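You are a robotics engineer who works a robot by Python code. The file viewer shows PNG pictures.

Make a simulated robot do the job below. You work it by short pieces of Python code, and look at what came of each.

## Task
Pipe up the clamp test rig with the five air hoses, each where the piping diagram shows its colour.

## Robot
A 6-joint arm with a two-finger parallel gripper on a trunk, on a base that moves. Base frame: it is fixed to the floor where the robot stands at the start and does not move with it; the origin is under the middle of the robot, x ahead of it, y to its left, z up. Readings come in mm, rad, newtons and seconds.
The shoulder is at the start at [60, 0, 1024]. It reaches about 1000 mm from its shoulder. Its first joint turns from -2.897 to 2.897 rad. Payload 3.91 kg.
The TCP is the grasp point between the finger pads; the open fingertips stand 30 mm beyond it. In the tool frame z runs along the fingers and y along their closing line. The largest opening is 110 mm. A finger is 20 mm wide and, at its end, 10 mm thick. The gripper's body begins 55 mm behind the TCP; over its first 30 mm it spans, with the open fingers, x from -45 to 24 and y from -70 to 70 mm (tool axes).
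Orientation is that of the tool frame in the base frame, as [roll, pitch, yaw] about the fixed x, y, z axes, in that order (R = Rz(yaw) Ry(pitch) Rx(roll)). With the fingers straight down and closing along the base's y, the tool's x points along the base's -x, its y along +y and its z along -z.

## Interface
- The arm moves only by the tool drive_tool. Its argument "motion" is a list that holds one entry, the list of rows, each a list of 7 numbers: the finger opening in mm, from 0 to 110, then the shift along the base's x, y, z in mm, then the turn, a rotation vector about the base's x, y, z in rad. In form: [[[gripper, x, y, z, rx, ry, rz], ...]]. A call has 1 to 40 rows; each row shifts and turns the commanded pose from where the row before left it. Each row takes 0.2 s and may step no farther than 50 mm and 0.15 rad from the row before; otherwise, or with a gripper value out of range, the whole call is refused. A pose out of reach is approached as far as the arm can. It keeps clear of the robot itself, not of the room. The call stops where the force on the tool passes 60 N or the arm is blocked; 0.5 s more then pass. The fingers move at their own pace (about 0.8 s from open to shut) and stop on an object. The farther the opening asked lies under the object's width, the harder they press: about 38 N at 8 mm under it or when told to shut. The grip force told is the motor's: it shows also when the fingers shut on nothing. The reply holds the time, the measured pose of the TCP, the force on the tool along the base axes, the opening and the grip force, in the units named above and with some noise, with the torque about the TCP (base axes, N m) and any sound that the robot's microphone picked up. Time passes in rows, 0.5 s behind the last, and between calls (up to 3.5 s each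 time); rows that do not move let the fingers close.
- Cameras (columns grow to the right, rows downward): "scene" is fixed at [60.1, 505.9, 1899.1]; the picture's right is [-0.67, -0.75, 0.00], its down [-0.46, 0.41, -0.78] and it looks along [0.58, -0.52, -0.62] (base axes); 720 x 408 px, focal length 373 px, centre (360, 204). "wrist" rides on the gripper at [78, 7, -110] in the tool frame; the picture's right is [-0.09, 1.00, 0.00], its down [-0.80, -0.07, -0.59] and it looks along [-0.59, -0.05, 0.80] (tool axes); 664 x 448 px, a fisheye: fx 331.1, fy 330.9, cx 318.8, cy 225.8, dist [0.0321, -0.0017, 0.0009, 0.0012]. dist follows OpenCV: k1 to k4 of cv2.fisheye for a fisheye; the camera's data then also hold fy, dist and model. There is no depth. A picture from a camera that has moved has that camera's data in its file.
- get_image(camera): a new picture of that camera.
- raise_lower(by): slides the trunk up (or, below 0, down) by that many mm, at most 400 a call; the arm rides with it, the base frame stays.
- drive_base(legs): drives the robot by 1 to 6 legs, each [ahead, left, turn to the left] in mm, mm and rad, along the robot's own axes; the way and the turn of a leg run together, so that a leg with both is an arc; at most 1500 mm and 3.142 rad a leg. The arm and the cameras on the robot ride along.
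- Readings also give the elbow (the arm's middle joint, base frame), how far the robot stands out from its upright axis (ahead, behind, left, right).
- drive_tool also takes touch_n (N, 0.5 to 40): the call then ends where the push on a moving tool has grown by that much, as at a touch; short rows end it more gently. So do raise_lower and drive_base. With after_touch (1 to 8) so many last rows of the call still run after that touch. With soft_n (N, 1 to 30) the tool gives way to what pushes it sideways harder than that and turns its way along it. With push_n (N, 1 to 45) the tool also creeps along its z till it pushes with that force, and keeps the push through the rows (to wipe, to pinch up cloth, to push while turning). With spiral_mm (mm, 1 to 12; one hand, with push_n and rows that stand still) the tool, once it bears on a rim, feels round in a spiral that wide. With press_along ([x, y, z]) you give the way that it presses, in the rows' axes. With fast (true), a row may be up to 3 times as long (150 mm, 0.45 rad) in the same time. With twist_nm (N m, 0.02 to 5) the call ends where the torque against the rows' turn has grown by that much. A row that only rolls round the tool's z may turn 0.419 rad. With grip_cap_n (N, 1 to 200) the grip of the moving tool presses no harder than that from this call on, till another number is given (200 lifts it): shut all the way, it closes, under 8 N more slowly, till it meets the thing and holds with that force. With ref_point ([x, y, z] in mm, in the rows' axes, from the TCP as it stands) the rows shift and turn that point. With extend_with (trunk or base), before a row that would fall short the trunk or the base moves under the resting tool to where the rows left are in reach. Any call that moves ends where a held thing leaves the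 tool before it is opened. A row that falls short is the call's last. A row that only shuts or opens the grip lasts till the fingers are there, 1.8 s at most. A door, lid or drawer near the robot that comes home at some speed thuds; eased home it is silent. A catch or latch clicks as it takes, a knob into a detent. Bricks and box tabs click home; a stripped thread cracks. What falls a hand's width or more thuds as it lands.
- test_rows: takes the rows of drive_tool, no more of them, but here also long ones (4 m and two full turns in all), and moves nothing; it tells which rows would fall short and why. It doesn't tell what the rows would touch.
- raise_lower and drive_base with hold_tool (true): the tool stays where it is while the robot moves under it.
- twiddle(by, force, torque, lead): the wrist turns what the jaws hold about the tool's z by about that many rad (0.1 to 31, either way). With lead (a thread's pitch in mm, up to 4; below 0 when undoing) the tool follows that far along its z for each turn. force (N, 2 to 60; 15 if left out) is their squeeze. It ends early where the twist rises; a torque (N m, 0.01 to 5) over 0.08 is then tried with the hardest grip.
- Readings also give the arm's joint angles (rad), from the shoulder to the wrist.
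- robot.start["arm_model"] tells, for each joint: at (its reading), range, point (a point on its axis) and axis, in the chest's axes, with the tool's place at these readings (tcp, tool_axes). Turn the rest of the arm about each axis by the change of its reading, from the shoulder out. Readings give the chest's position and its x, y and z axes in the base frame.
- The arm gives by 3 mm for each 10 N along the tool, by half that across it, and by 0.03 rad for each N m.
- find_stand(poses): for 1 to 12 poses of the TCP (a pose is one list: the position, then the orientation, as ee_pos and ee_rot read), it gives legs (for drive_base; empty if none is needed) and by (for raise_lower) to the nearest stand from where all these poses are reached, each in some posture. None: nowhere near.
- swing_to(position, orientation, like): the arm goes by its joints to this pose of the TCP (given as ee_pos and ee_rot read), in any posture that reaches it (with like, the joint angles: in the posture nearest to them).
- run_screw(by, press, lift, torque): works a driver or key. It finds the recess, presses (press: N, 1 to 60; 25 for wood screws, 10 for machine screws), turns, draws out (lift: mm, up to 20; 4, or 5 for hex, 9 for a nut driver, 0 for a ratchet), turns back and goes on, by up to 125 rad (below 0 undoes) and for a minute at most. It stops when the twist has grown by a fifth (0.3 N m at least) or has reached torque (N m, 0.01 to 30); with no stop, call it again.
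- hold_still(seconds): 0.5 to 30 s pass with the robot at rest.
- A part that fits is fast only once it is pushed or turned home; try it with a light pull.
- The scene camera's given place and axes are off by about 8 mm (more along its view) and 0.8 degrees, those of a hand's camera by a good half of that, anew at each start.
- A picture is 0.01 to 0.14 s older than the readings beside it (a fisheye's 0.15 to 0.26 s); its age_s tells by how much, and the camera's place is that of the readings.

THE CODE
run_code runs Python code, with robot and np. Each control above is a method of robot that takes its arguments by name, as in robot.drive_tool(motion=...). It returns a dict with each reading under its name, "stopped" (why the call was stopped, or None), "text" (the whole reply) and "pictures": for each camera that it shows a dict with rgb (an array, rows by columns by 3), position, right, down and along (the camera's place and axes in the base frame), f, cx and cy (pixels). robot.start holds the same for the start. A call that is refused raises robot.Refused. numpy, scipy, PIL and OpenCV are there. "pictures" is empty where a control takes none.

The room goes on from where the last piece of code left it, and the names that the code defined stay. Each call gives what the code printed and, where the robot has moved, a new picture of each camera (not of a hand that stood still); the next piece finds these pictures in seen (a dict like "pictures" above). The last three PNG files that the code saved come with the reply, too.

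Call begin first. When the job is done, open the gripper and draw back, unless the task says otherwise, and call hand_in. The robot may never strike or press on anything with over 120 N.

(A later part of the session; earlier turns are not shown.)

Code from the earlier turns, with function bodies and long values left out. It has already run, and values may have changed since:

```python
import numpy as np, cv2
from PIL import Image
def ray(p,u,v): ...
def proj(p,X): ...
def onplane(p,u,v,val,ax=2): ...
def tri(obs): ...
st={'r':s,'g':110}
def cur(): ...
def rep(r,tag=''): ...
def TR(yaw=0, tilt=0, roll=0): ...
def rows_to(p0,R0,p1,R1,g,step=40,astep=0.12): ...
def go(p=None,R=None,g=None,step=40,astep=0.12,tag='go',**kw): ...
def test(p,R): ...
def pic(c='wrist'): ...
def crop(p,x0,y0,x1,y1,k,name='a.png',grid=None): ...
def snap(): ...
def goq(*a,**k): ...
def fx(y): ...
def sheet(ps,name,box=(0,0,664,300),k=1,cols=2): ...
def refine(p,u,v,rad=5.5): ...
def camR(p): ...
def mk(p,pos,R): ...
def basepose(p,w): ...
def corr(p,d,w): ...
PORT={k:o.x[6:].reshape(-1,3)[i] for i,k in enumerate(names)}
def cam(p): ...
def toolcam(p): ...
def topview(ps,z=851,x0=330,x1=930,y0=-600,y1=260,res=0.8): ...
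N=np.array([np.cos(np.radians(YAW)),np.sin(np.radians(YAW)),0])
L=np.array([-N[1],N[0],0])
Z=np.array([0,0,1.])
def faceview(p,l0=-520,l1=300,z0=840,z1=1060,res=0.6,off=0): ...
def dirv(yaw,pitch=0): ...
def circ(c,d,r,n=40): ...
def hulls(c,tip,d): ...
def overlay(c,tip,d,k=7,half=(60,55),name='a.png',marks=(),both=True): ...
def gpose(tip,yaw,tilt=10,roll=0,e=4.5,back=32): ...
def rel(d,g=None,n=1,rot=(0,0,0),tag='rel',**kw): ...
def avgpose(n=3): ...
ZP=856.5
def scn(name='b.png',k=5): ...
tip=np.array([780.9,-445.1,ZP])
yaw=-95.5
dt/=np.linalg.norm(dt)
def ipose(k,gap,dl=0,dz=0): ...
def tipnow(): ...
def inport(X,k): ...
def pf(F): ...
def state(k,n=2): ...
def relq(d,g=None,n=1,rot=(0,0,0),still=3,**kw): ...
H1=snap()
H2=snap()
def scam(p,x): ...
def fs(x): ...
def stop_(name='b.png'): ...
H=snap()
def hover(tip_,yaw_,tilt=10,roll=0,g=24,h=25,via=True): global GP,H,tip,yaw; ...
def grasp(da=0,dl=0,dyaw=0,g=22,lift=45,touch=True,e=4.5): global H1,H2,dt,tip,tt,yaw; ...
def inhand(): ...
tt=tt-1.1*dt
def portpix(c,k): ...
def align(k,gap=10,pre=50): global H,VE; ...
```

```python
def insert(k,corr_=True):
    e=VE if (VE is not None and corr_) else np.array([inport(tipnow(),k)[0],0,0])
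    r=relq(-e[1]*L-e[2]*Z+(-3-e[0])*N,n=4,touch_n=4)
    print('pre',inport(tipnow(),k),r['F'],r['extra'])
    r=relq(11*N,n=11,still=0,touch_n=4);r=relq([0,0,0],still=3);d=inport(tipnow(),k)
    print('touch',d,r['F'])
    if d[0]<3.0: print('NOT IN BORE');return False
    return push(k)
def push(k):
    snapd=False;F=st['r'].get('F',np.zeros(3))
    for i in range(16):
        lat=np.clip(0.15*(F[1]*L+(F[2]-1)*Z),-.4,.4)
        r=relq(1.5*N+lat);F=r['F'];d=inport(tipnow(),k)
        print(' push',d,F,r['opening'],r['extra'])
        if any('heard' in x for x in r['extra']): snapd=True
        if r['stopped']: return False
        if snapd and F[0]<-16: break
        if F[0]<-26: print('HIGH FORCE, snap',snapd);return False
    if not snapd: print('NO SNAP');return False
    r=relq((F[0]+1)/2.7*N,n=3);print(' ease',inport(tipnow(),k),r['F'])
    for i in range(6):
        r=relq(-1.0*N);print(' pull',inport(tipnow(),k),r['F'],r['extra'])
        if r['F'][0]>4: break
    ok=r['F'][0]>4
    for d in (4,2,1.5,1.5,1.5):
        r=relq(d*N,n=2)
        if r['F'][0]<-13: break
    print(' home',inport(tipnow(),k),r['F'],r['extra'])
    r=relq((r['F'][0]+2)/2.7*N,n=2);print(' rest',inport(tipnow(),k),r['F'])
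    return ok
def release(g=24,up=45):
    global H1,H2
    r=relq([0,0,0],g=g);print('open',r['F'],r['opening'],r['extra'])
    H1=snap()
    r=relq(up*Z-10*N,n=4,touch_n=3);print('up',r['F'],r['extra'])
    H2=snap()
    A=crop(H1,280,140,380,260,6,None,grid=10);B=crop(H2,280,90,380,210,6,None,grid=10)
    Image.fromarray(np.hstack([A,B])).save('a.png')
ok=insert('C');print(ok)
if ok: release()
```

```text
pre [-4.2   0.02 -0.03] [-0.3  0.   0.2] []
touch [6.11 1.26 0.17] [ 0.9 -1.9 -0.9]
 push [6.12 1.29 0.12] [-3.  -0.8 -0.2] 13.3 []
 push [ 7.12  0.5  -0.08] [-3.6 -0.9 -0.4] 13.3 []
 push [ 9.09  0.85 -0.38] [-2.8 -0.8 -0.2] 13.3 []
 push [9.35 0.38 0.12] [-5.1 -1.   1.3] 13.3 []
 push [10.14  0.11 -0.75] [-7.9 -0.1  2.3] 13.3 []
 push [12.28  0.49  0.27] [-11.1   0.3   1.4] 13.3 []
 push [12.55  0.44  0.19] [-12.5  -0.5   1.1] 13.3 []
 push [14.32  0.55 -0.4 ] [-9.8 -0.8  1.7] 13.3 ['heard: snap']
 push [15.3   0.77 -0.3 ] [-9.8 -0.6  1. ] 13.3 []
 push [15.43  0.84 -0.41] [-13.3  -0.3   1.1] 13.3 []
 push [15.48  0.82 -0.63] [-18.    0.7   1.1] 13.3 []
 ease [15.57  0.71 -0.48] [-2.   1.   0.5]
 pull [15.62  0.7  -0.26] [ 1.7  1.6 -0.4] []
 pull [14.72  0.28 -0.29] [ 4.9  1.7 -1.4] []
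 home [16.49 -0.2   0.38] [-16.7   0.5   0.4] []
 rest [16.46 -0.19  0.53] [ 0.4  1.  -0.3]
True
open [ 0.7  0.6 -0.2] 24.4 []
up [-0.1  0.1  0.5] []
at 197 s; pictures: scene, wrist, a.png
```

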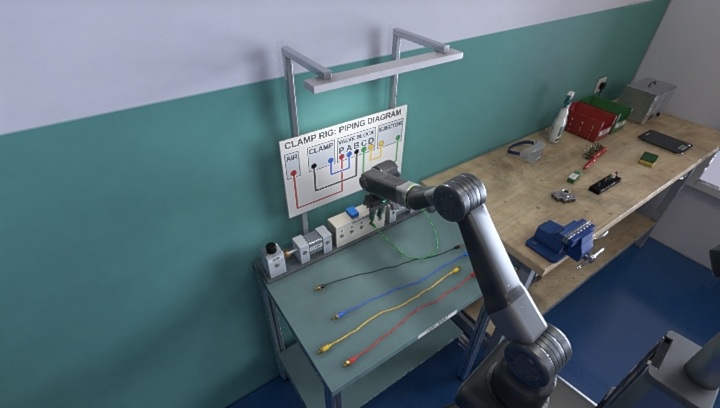

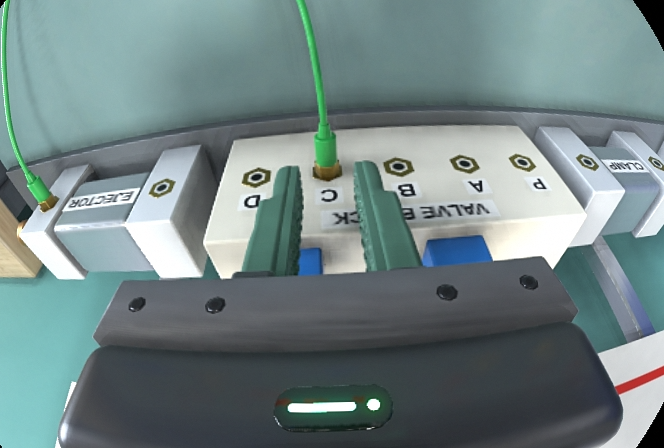

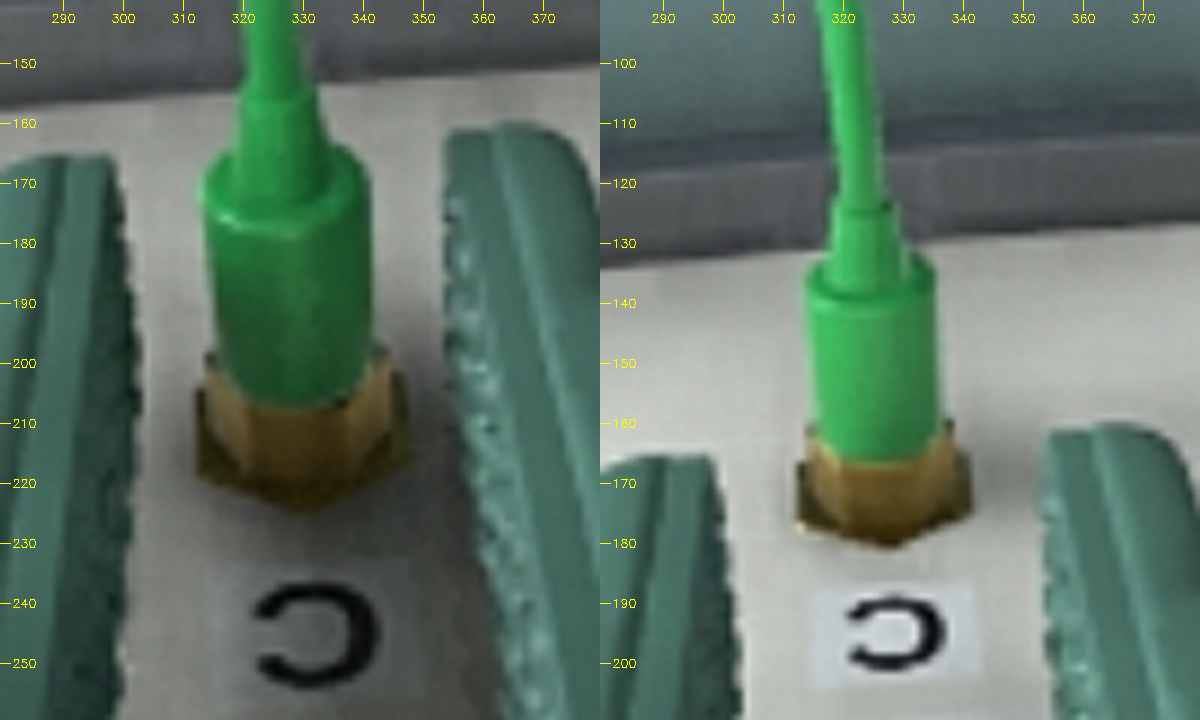

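```python
goq([720,-260,1060],None)
goq([600,-330,1080],TR(-7,0),g=110)
H=snap();c=cam(H)
Image.fromarray(topview(c,z=ZP,x0=420,x1=860,y0=-600,y1=100,res=0.6)).save('a.png')
```

```text
at 200 s; pictures: scene, wrist, a.png
```

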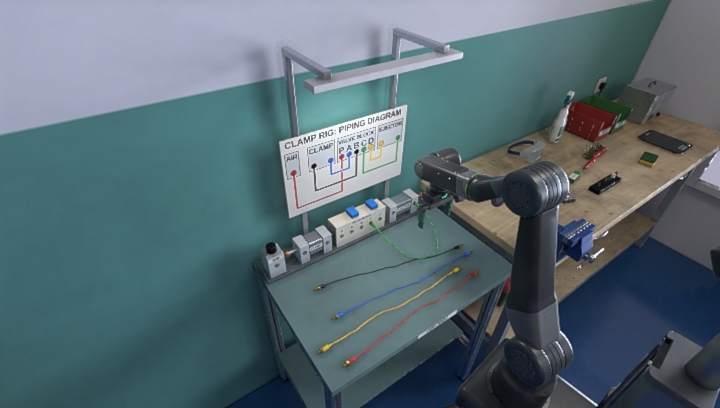

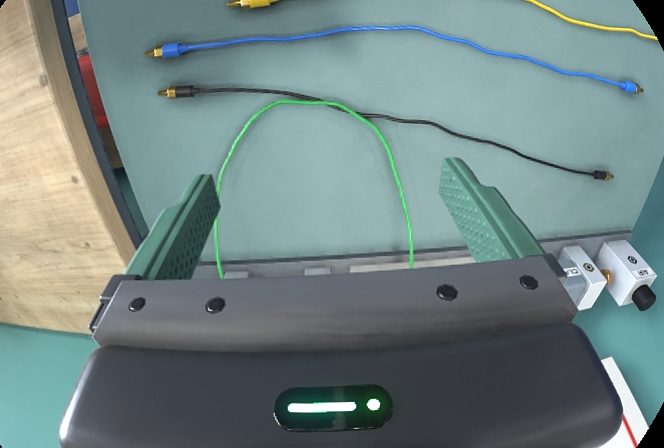

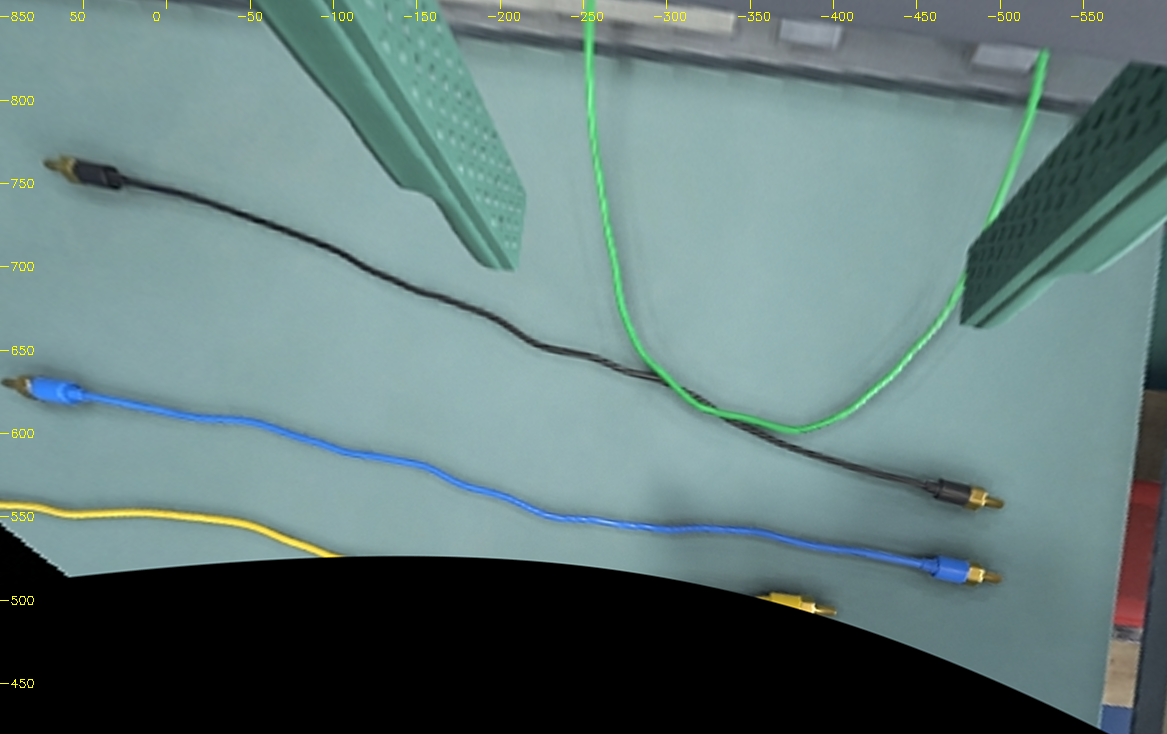

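```python
goq([680,-80,1040],TR(40,5),g=24)
hover((763,72.3),79.5)
```

```text
[757.6, 32.2, 906.9] [-0.346, 0.983, 0.0, 0.983, 0.169, 1.093, -1.117]
at 208 s; pictures: scene, wrist, a.png
```

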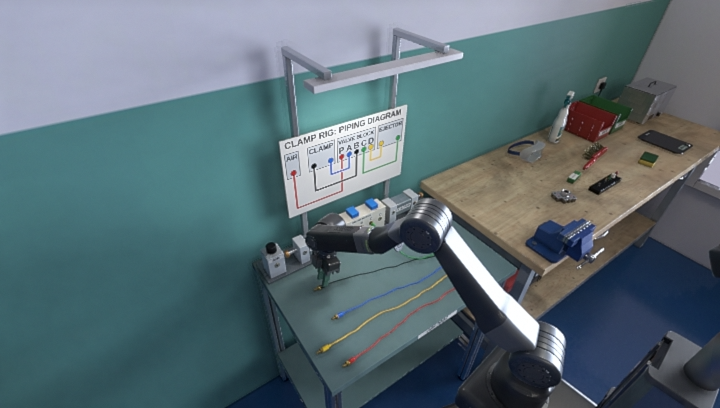

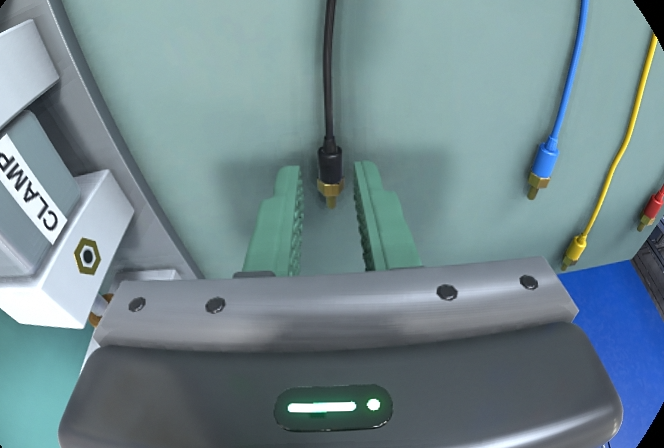

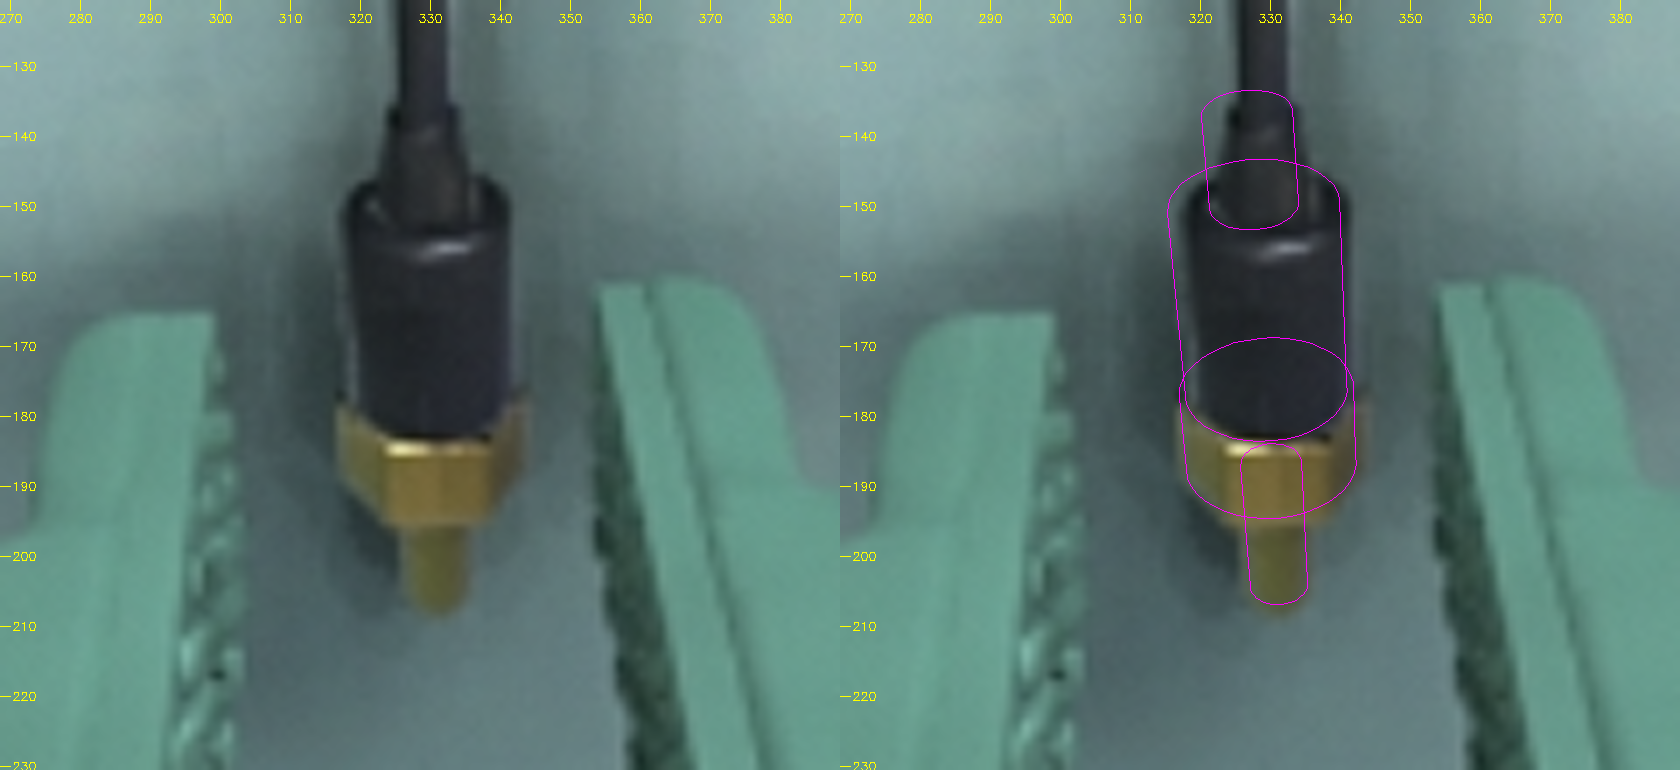

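```python
grasp(da=0.9,dyaw=-1.2)
```

```text
touch [756.7, 37.3, 882.4] planned [755.777  37.514 881.613] True
grip 11.3 37.8 [-0.1 -0.1 -0. ] []
tt [-32.327   0.304  30.404] dt [-0.984  0.     0.177]
lift 11.3 [0.2 0.1 0.3] []
at 218 s; pictures: scene, wrist, a.png
```

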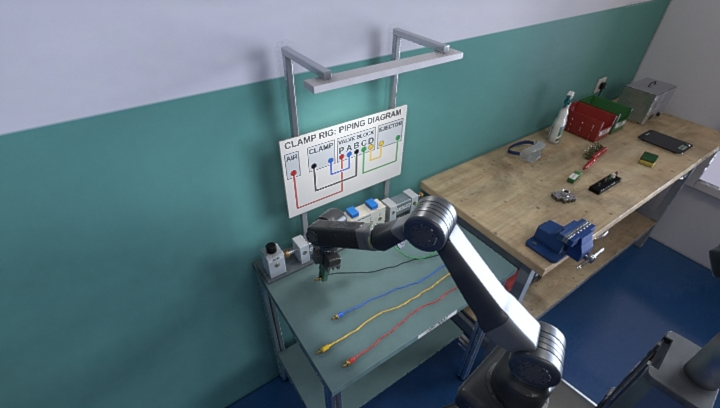

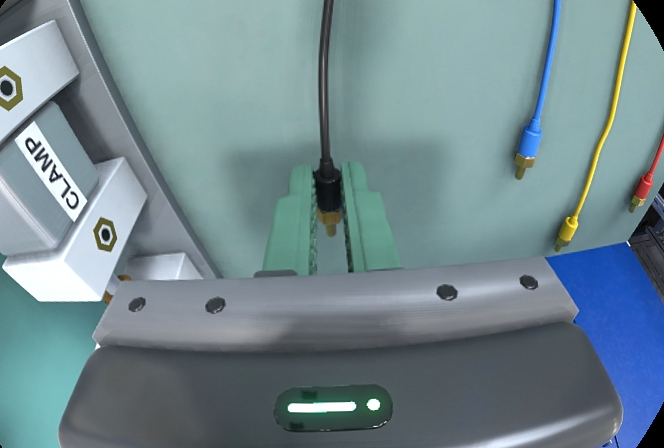

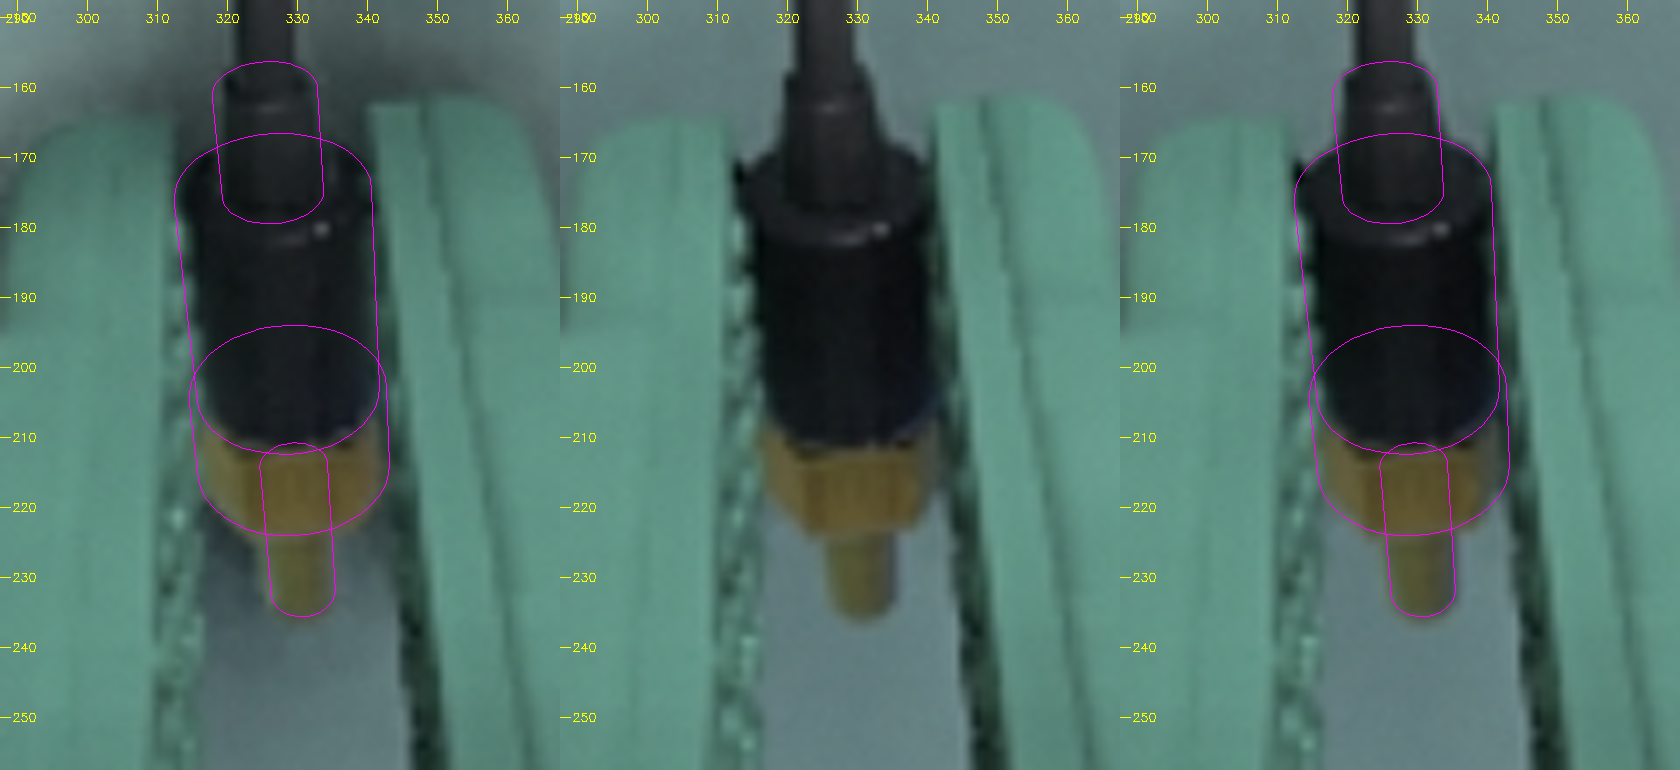

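```python
tt=tt+0.6*dt
goq([770,28,945],TR(40,10),step=20,astep=0.08)
align('CL')
Sx=scn()
```

```text
FK tip [-12.39  -0.22   0.89] dir [ 1.    -0.003  0.003]
visual tip [-12.39  -0.22   0.59]
at 227 s; pictures: scene, wrist, a.png, b.png
```

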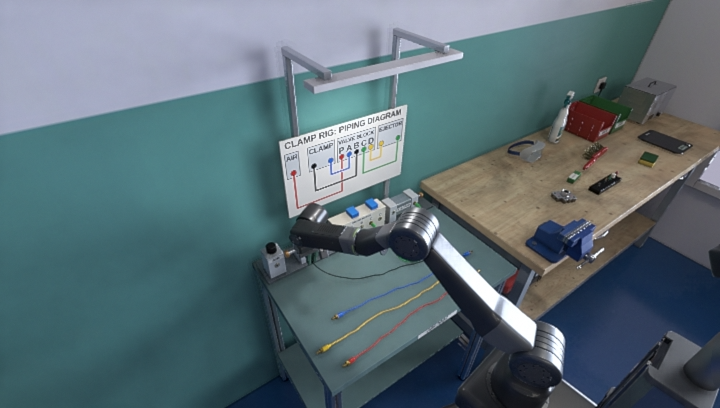

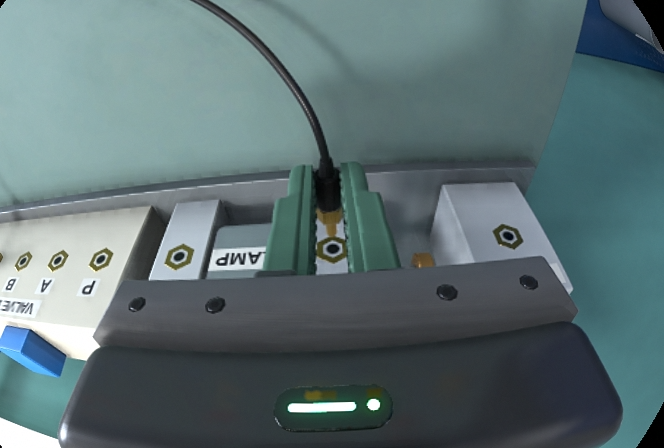

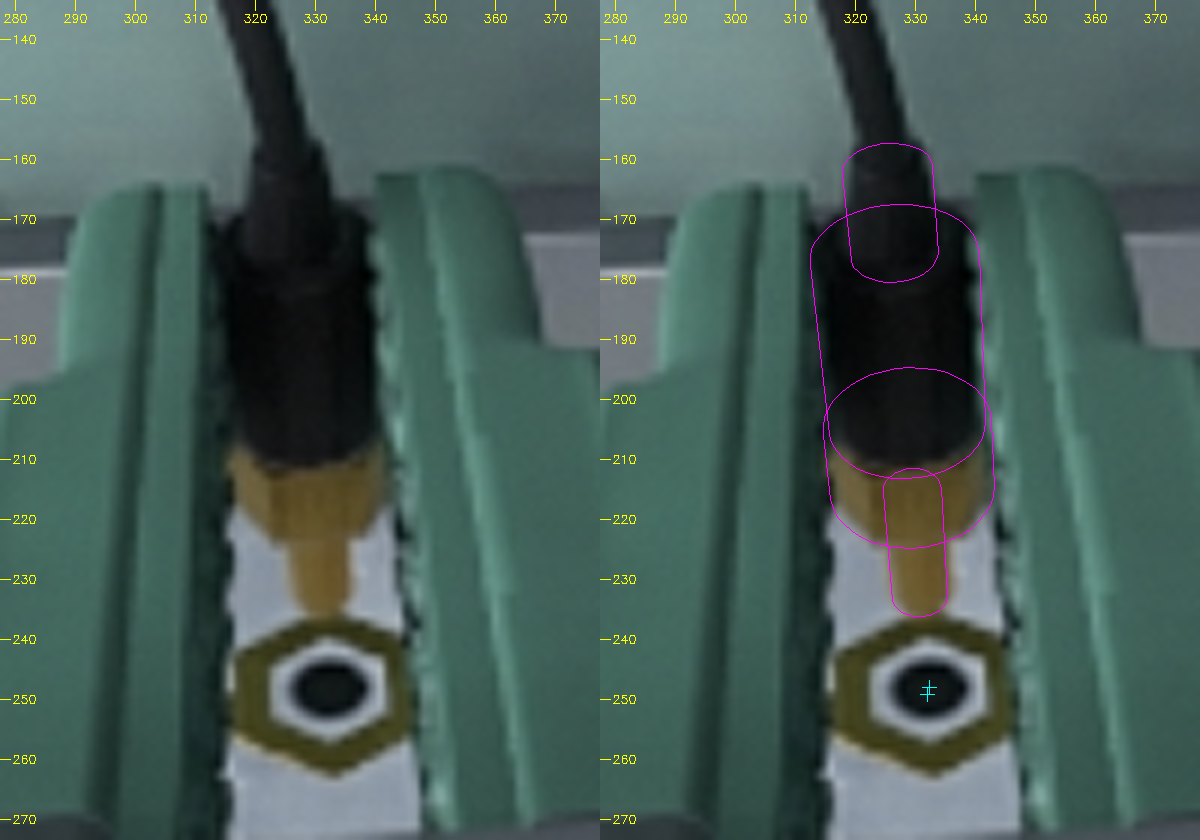

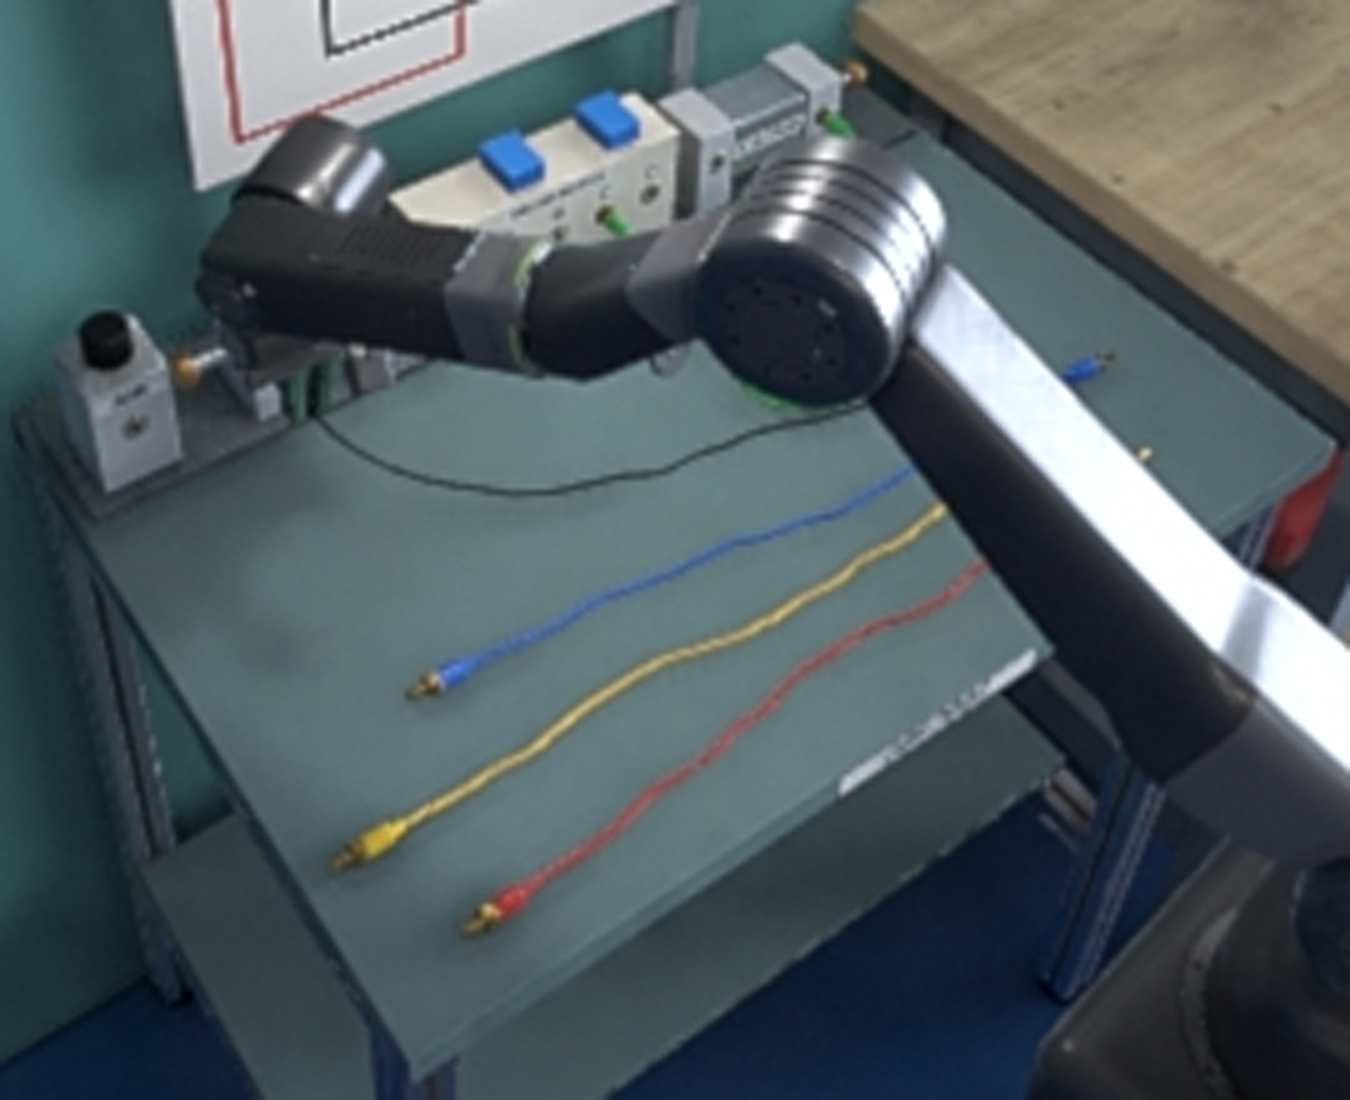

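```python
ok=insert('CL');print(ok)
if ok:
    release()
    goq([780,10,1040],None)
    goq([590,-330,1030],TR(-50,0),g=60)
    H=snap();c=cam(H)
    Image.fromarray(topview(c,z=ZP,x0=500,x1=700,y0=-520,y1=-260,res=0.22)).save('b.png')
```

```text
pre [-2.59  0.4   0.09] [-0.3 -0.4  0.2] []
touch [7.4  0.16 0.89] [ 1.1 -2.4 -0.7]
 push [7.63 0.17 0.88] [-4.  -2.3  0.1] 11.3 []
 push [ 7.37 -0.53  0.31] [-5.4 -0.8  0.3] 11.3 []
 push [9.09 0.59 0.58] [-3.8 -1.4  1.4] 11.3 []
 push [9.55 0.55 0.51] [-5.8 -1.7  1.3] 11.3 []
 push [10.18 -0.45  0.47] [-7.8 -0.7  1.6] 11.3 []
 push [11.42 -0.15 -0.37] [-9.5 -2.1  2.1] 11.3 []
 push [11.81  0.49  0.44] [-12.1  -1.5   1.7] 11.3 []
 push [13.95  0.12 -0.28] [-10.1   0.    1.4] 11.3 []
 push [16.69 -0.12 -2.08] [-10.2  -1.3   1.5] 11.3 ['heard: snap']
 push [16.69 -0.24 -2.13] [-13.4  -1.4   1.6] 11.3 []
 push [16.83 -0.18 -2.15] [-16.8   0.1   2. ] 11.3 []
 ease [16.74 -0.16 -2.1 ] [-3.8  2.   0.5]
 pull [16.79 -0.22 -2.02] [-0.7  2.4 -1.4] []
 pull [16.66 -0.08 -2.01] [ 2.7  3.3 -1.9] []
 pull [16.63 -0.23 -1.99] [ 5.   2.6 -2.1] []
 home [16.82 -0.24 -2.18] [-15.9   0.8  -0.1] []
 rest [16.69 -0.19 -2.07] [-1.   3.2 -1.8]
True
open [-0.1  1.  -0.7] 24.0 []
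up [ 0.  -0.2 -0. ] []
at 260 s; pictures: scene, wrist, a.png, b.png
```

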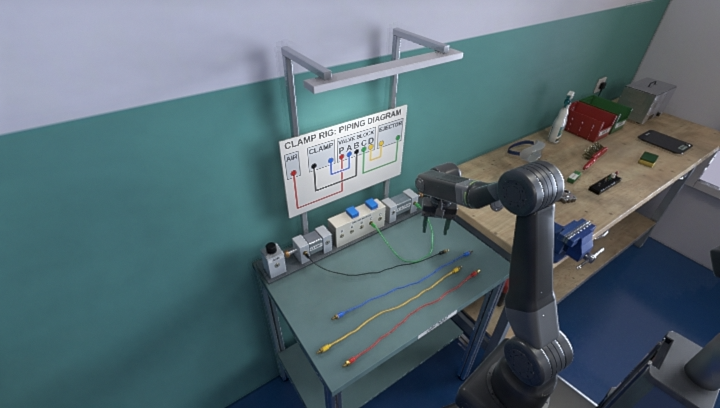

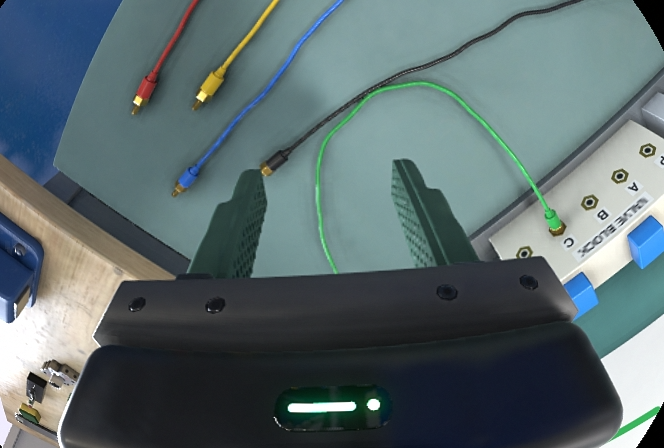

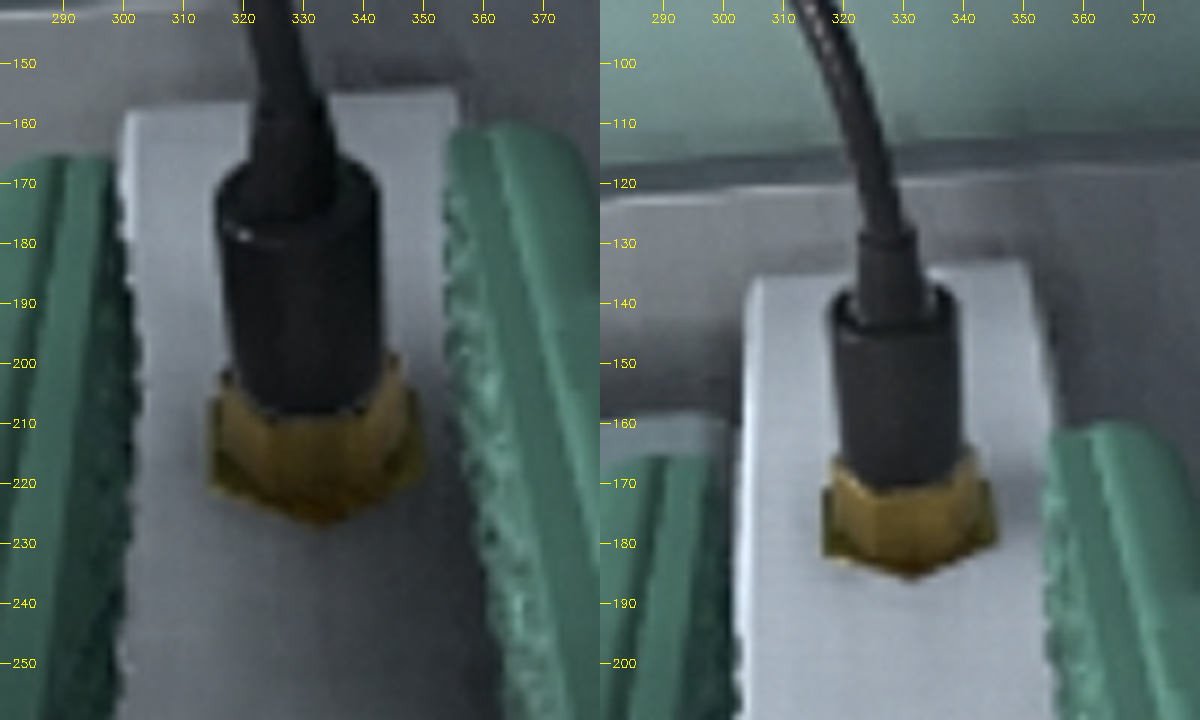

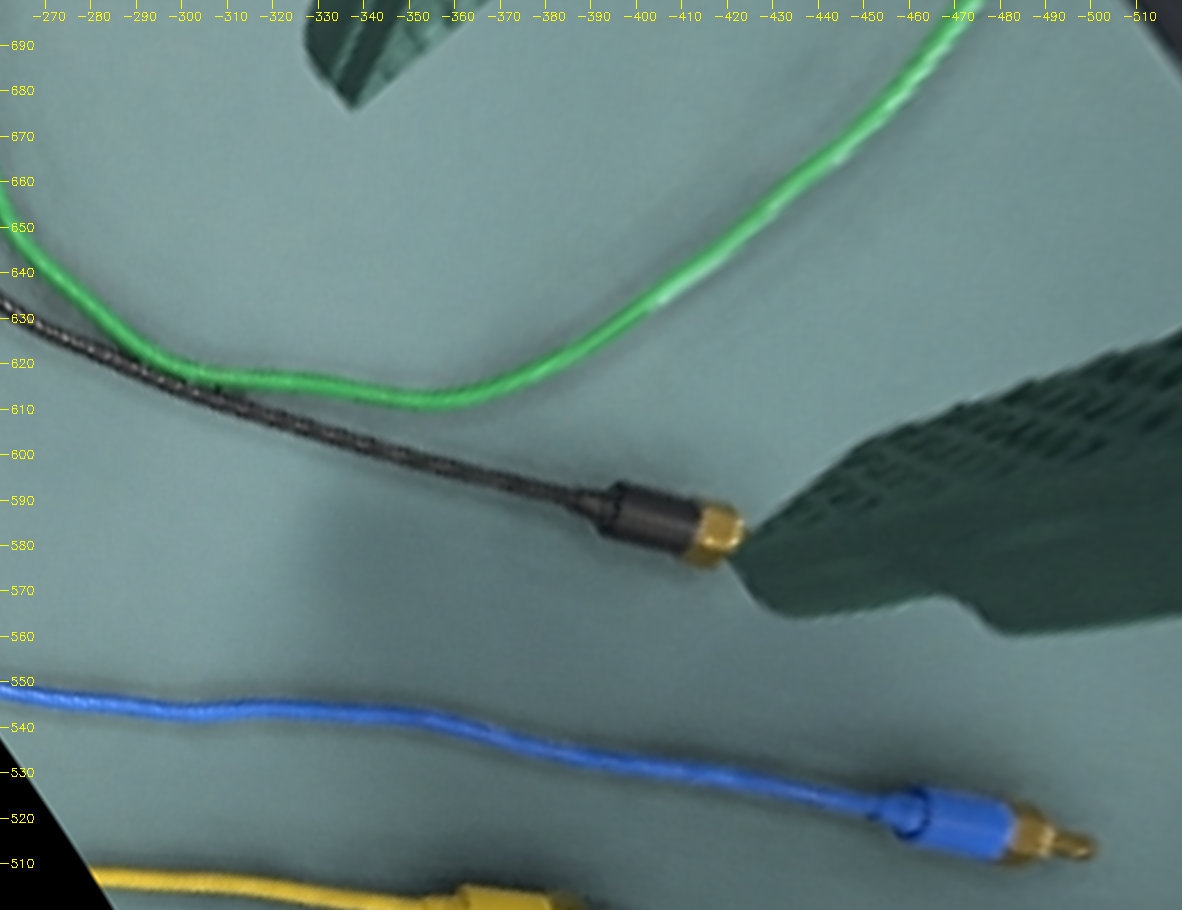

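```python
hover((578,-433.5),-104)
```

```text
[588.2, -394.4, 905.9] [0.276, 0.754, 0.0, 1.534, -0.23, 0.859, 1.689]
at 266 s; pictures: scene, wrist, a.png
```

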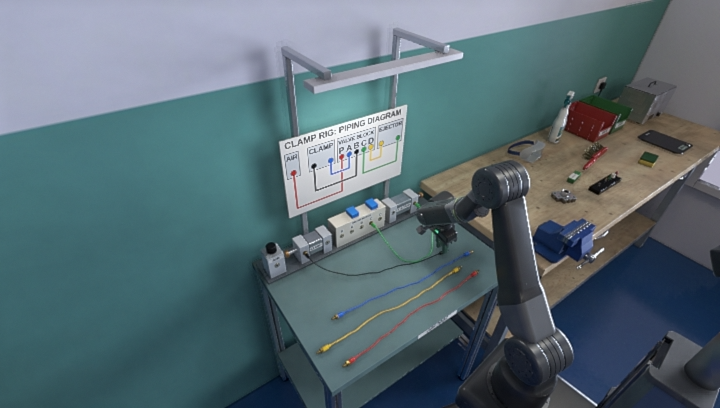

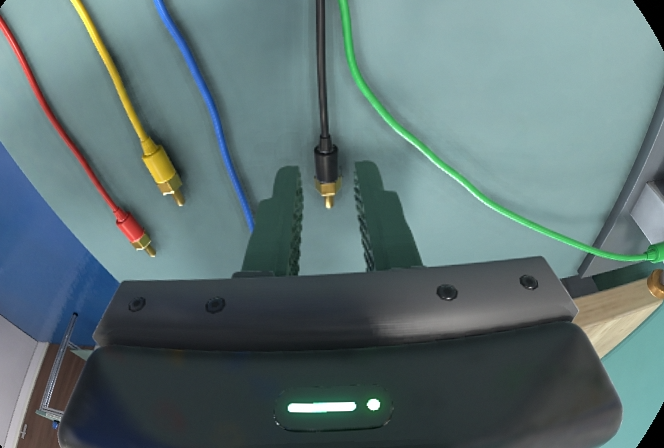

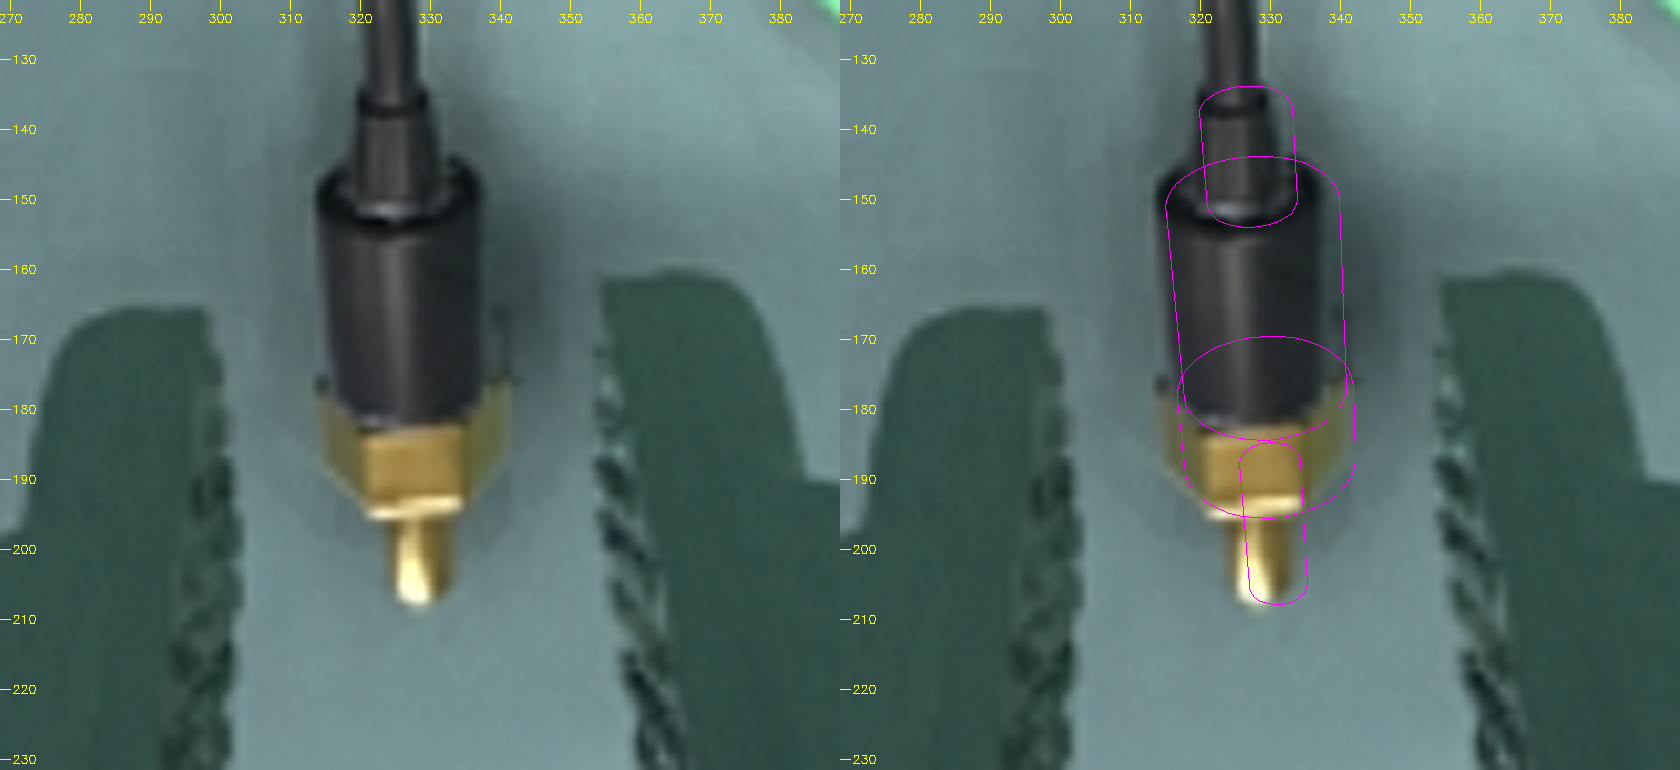

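```python
grasp(da=0,dl=-0.6,lift=20)
goq(cur()[0]+[-22,35,0],None,step=10)
goq(cur()[0]+[0,20,45],None,step=15)
Sx=scn()
```

```text
touch [587.2, -398.3, 880.6] planned [ 586.231 -398.009  881.613] True
grip 13.3 37.9 [0.  0.  0.1] []
tt [-31.356  -0.424  30.886] dt [-0.983 -0.002  0.181]
lift 13.3 [ 0.4  0.6 -1.7] []
at 279 s; pictures: scene, wrist, a.png, b.png
```

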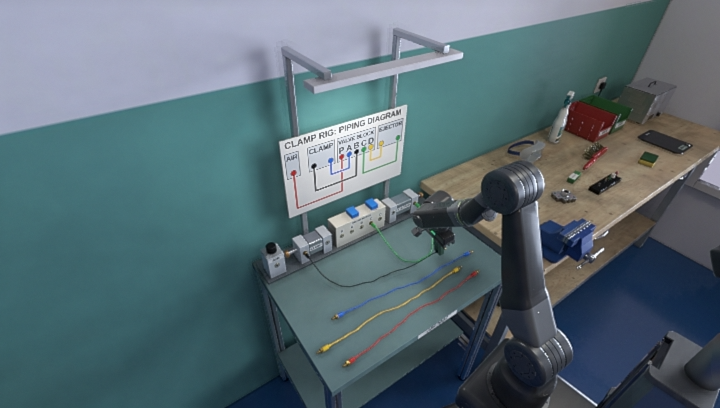

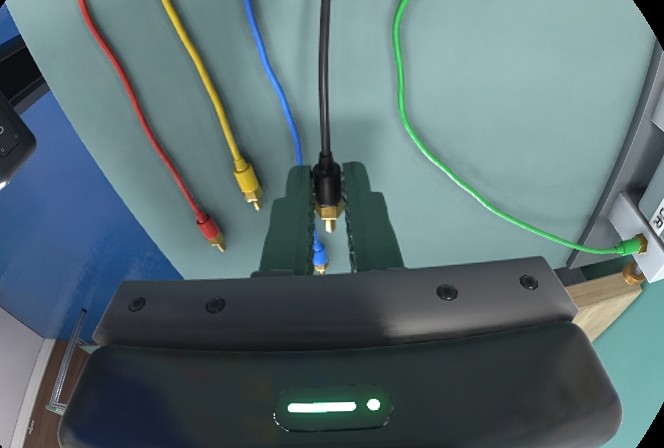

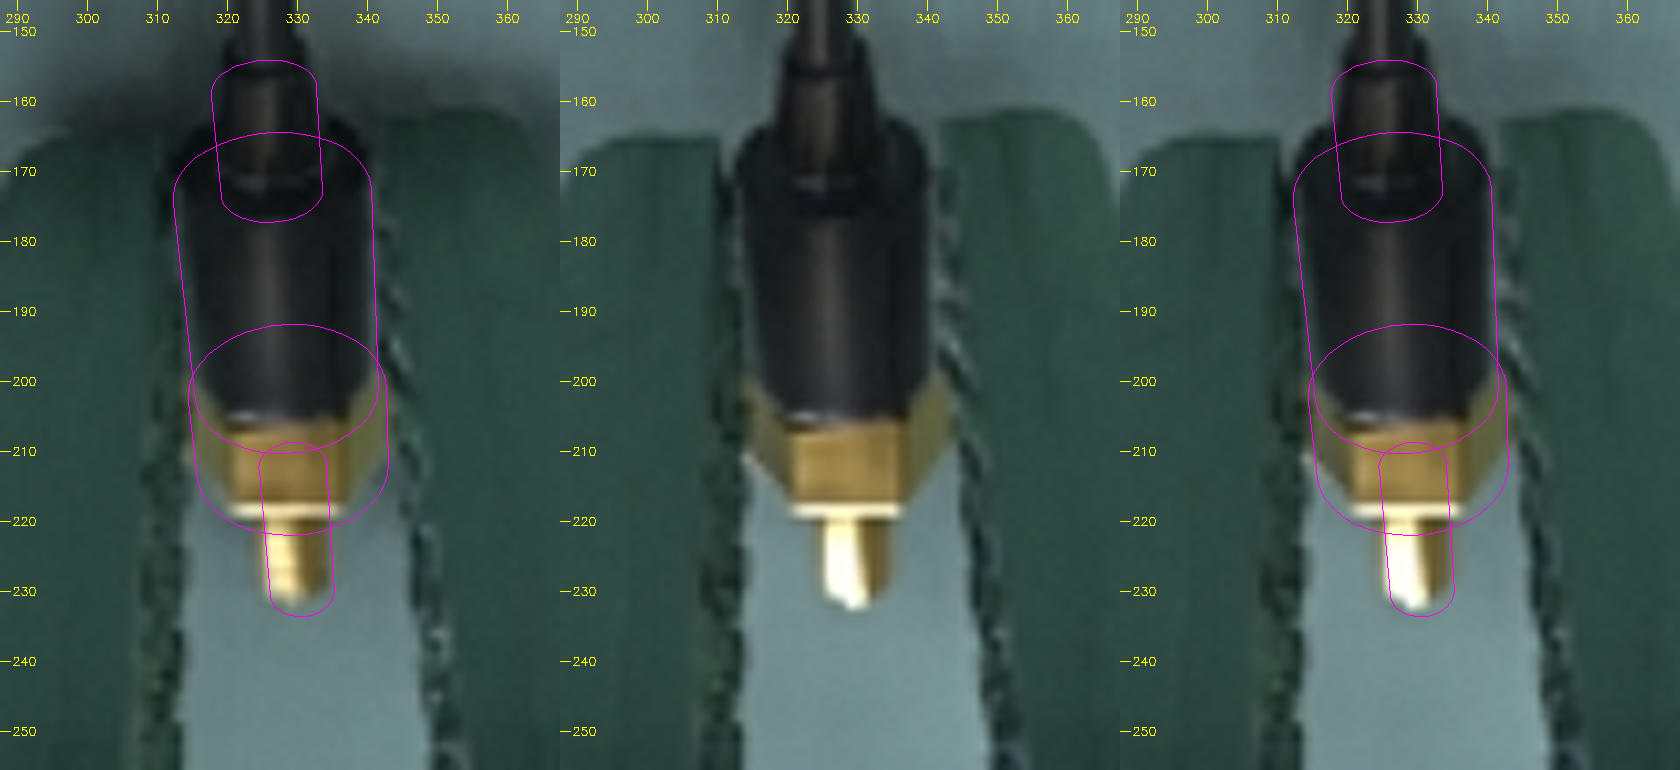

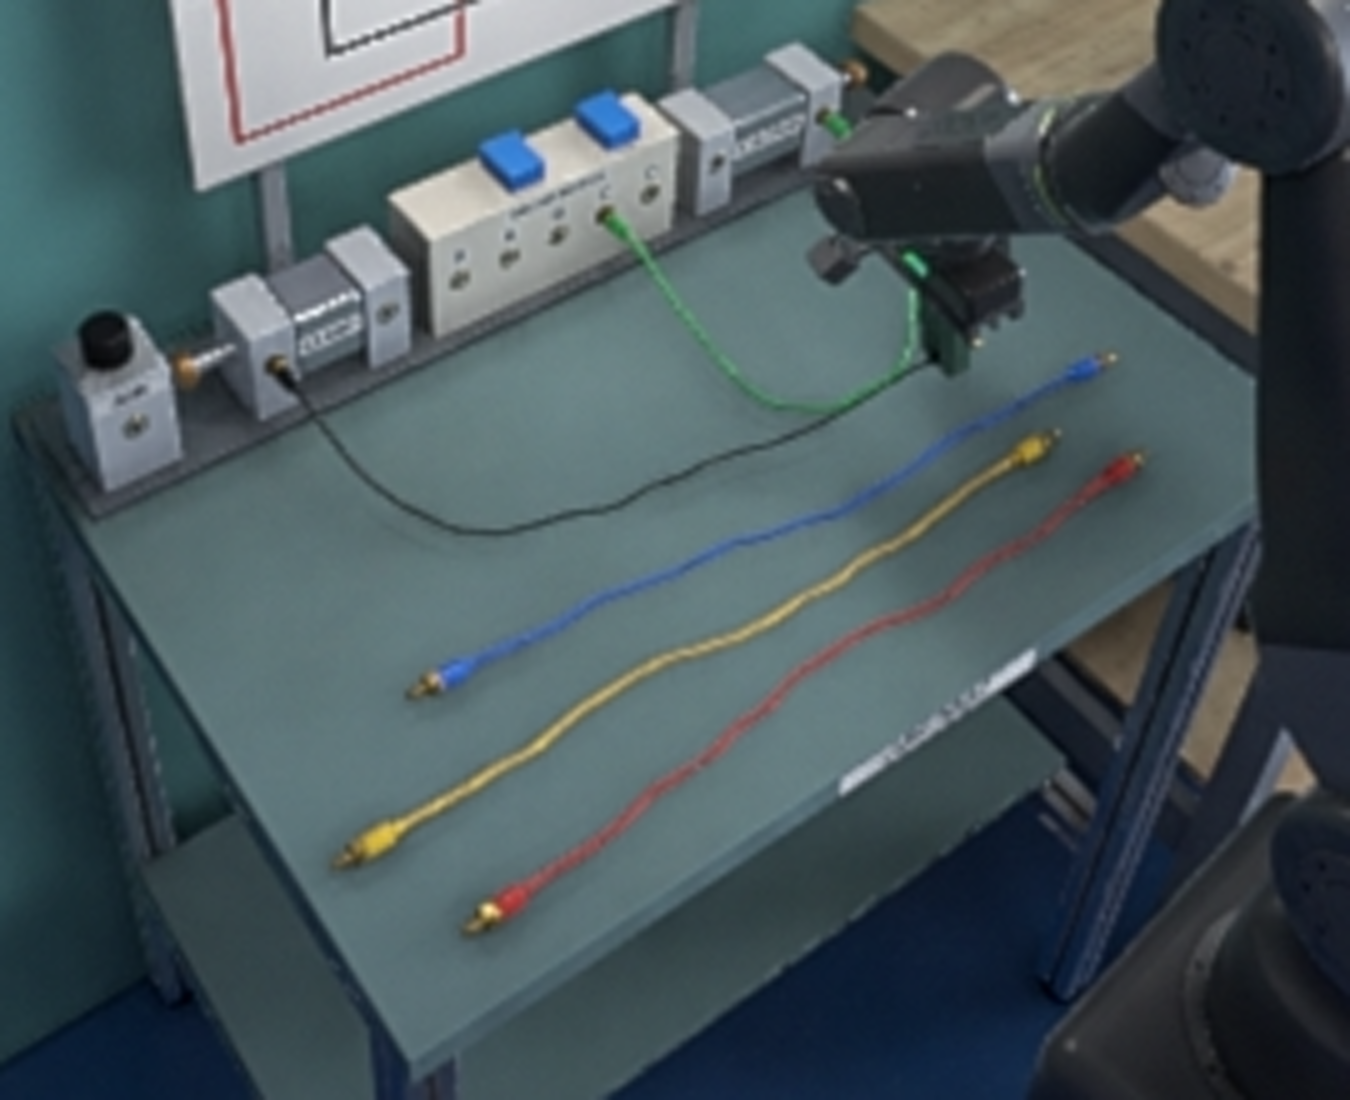

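```python
tt=tt-1.0*dt;tt[1]=-0.75
goq([660,-250,975],TR(-55,10),step=20,astep=0.08)
goq([730,-212,965],TR(-15,10),step=20,astep=0.08)
align('B')
Sx=scn()
```

```text
FK tip [-8.99  0.33 -0.94] dir [1.    0.004 0.002]
visual tip [-8.99  0.17 -1.65]
at 289 s; pictures: scene, wrist, a.png, b.png
```

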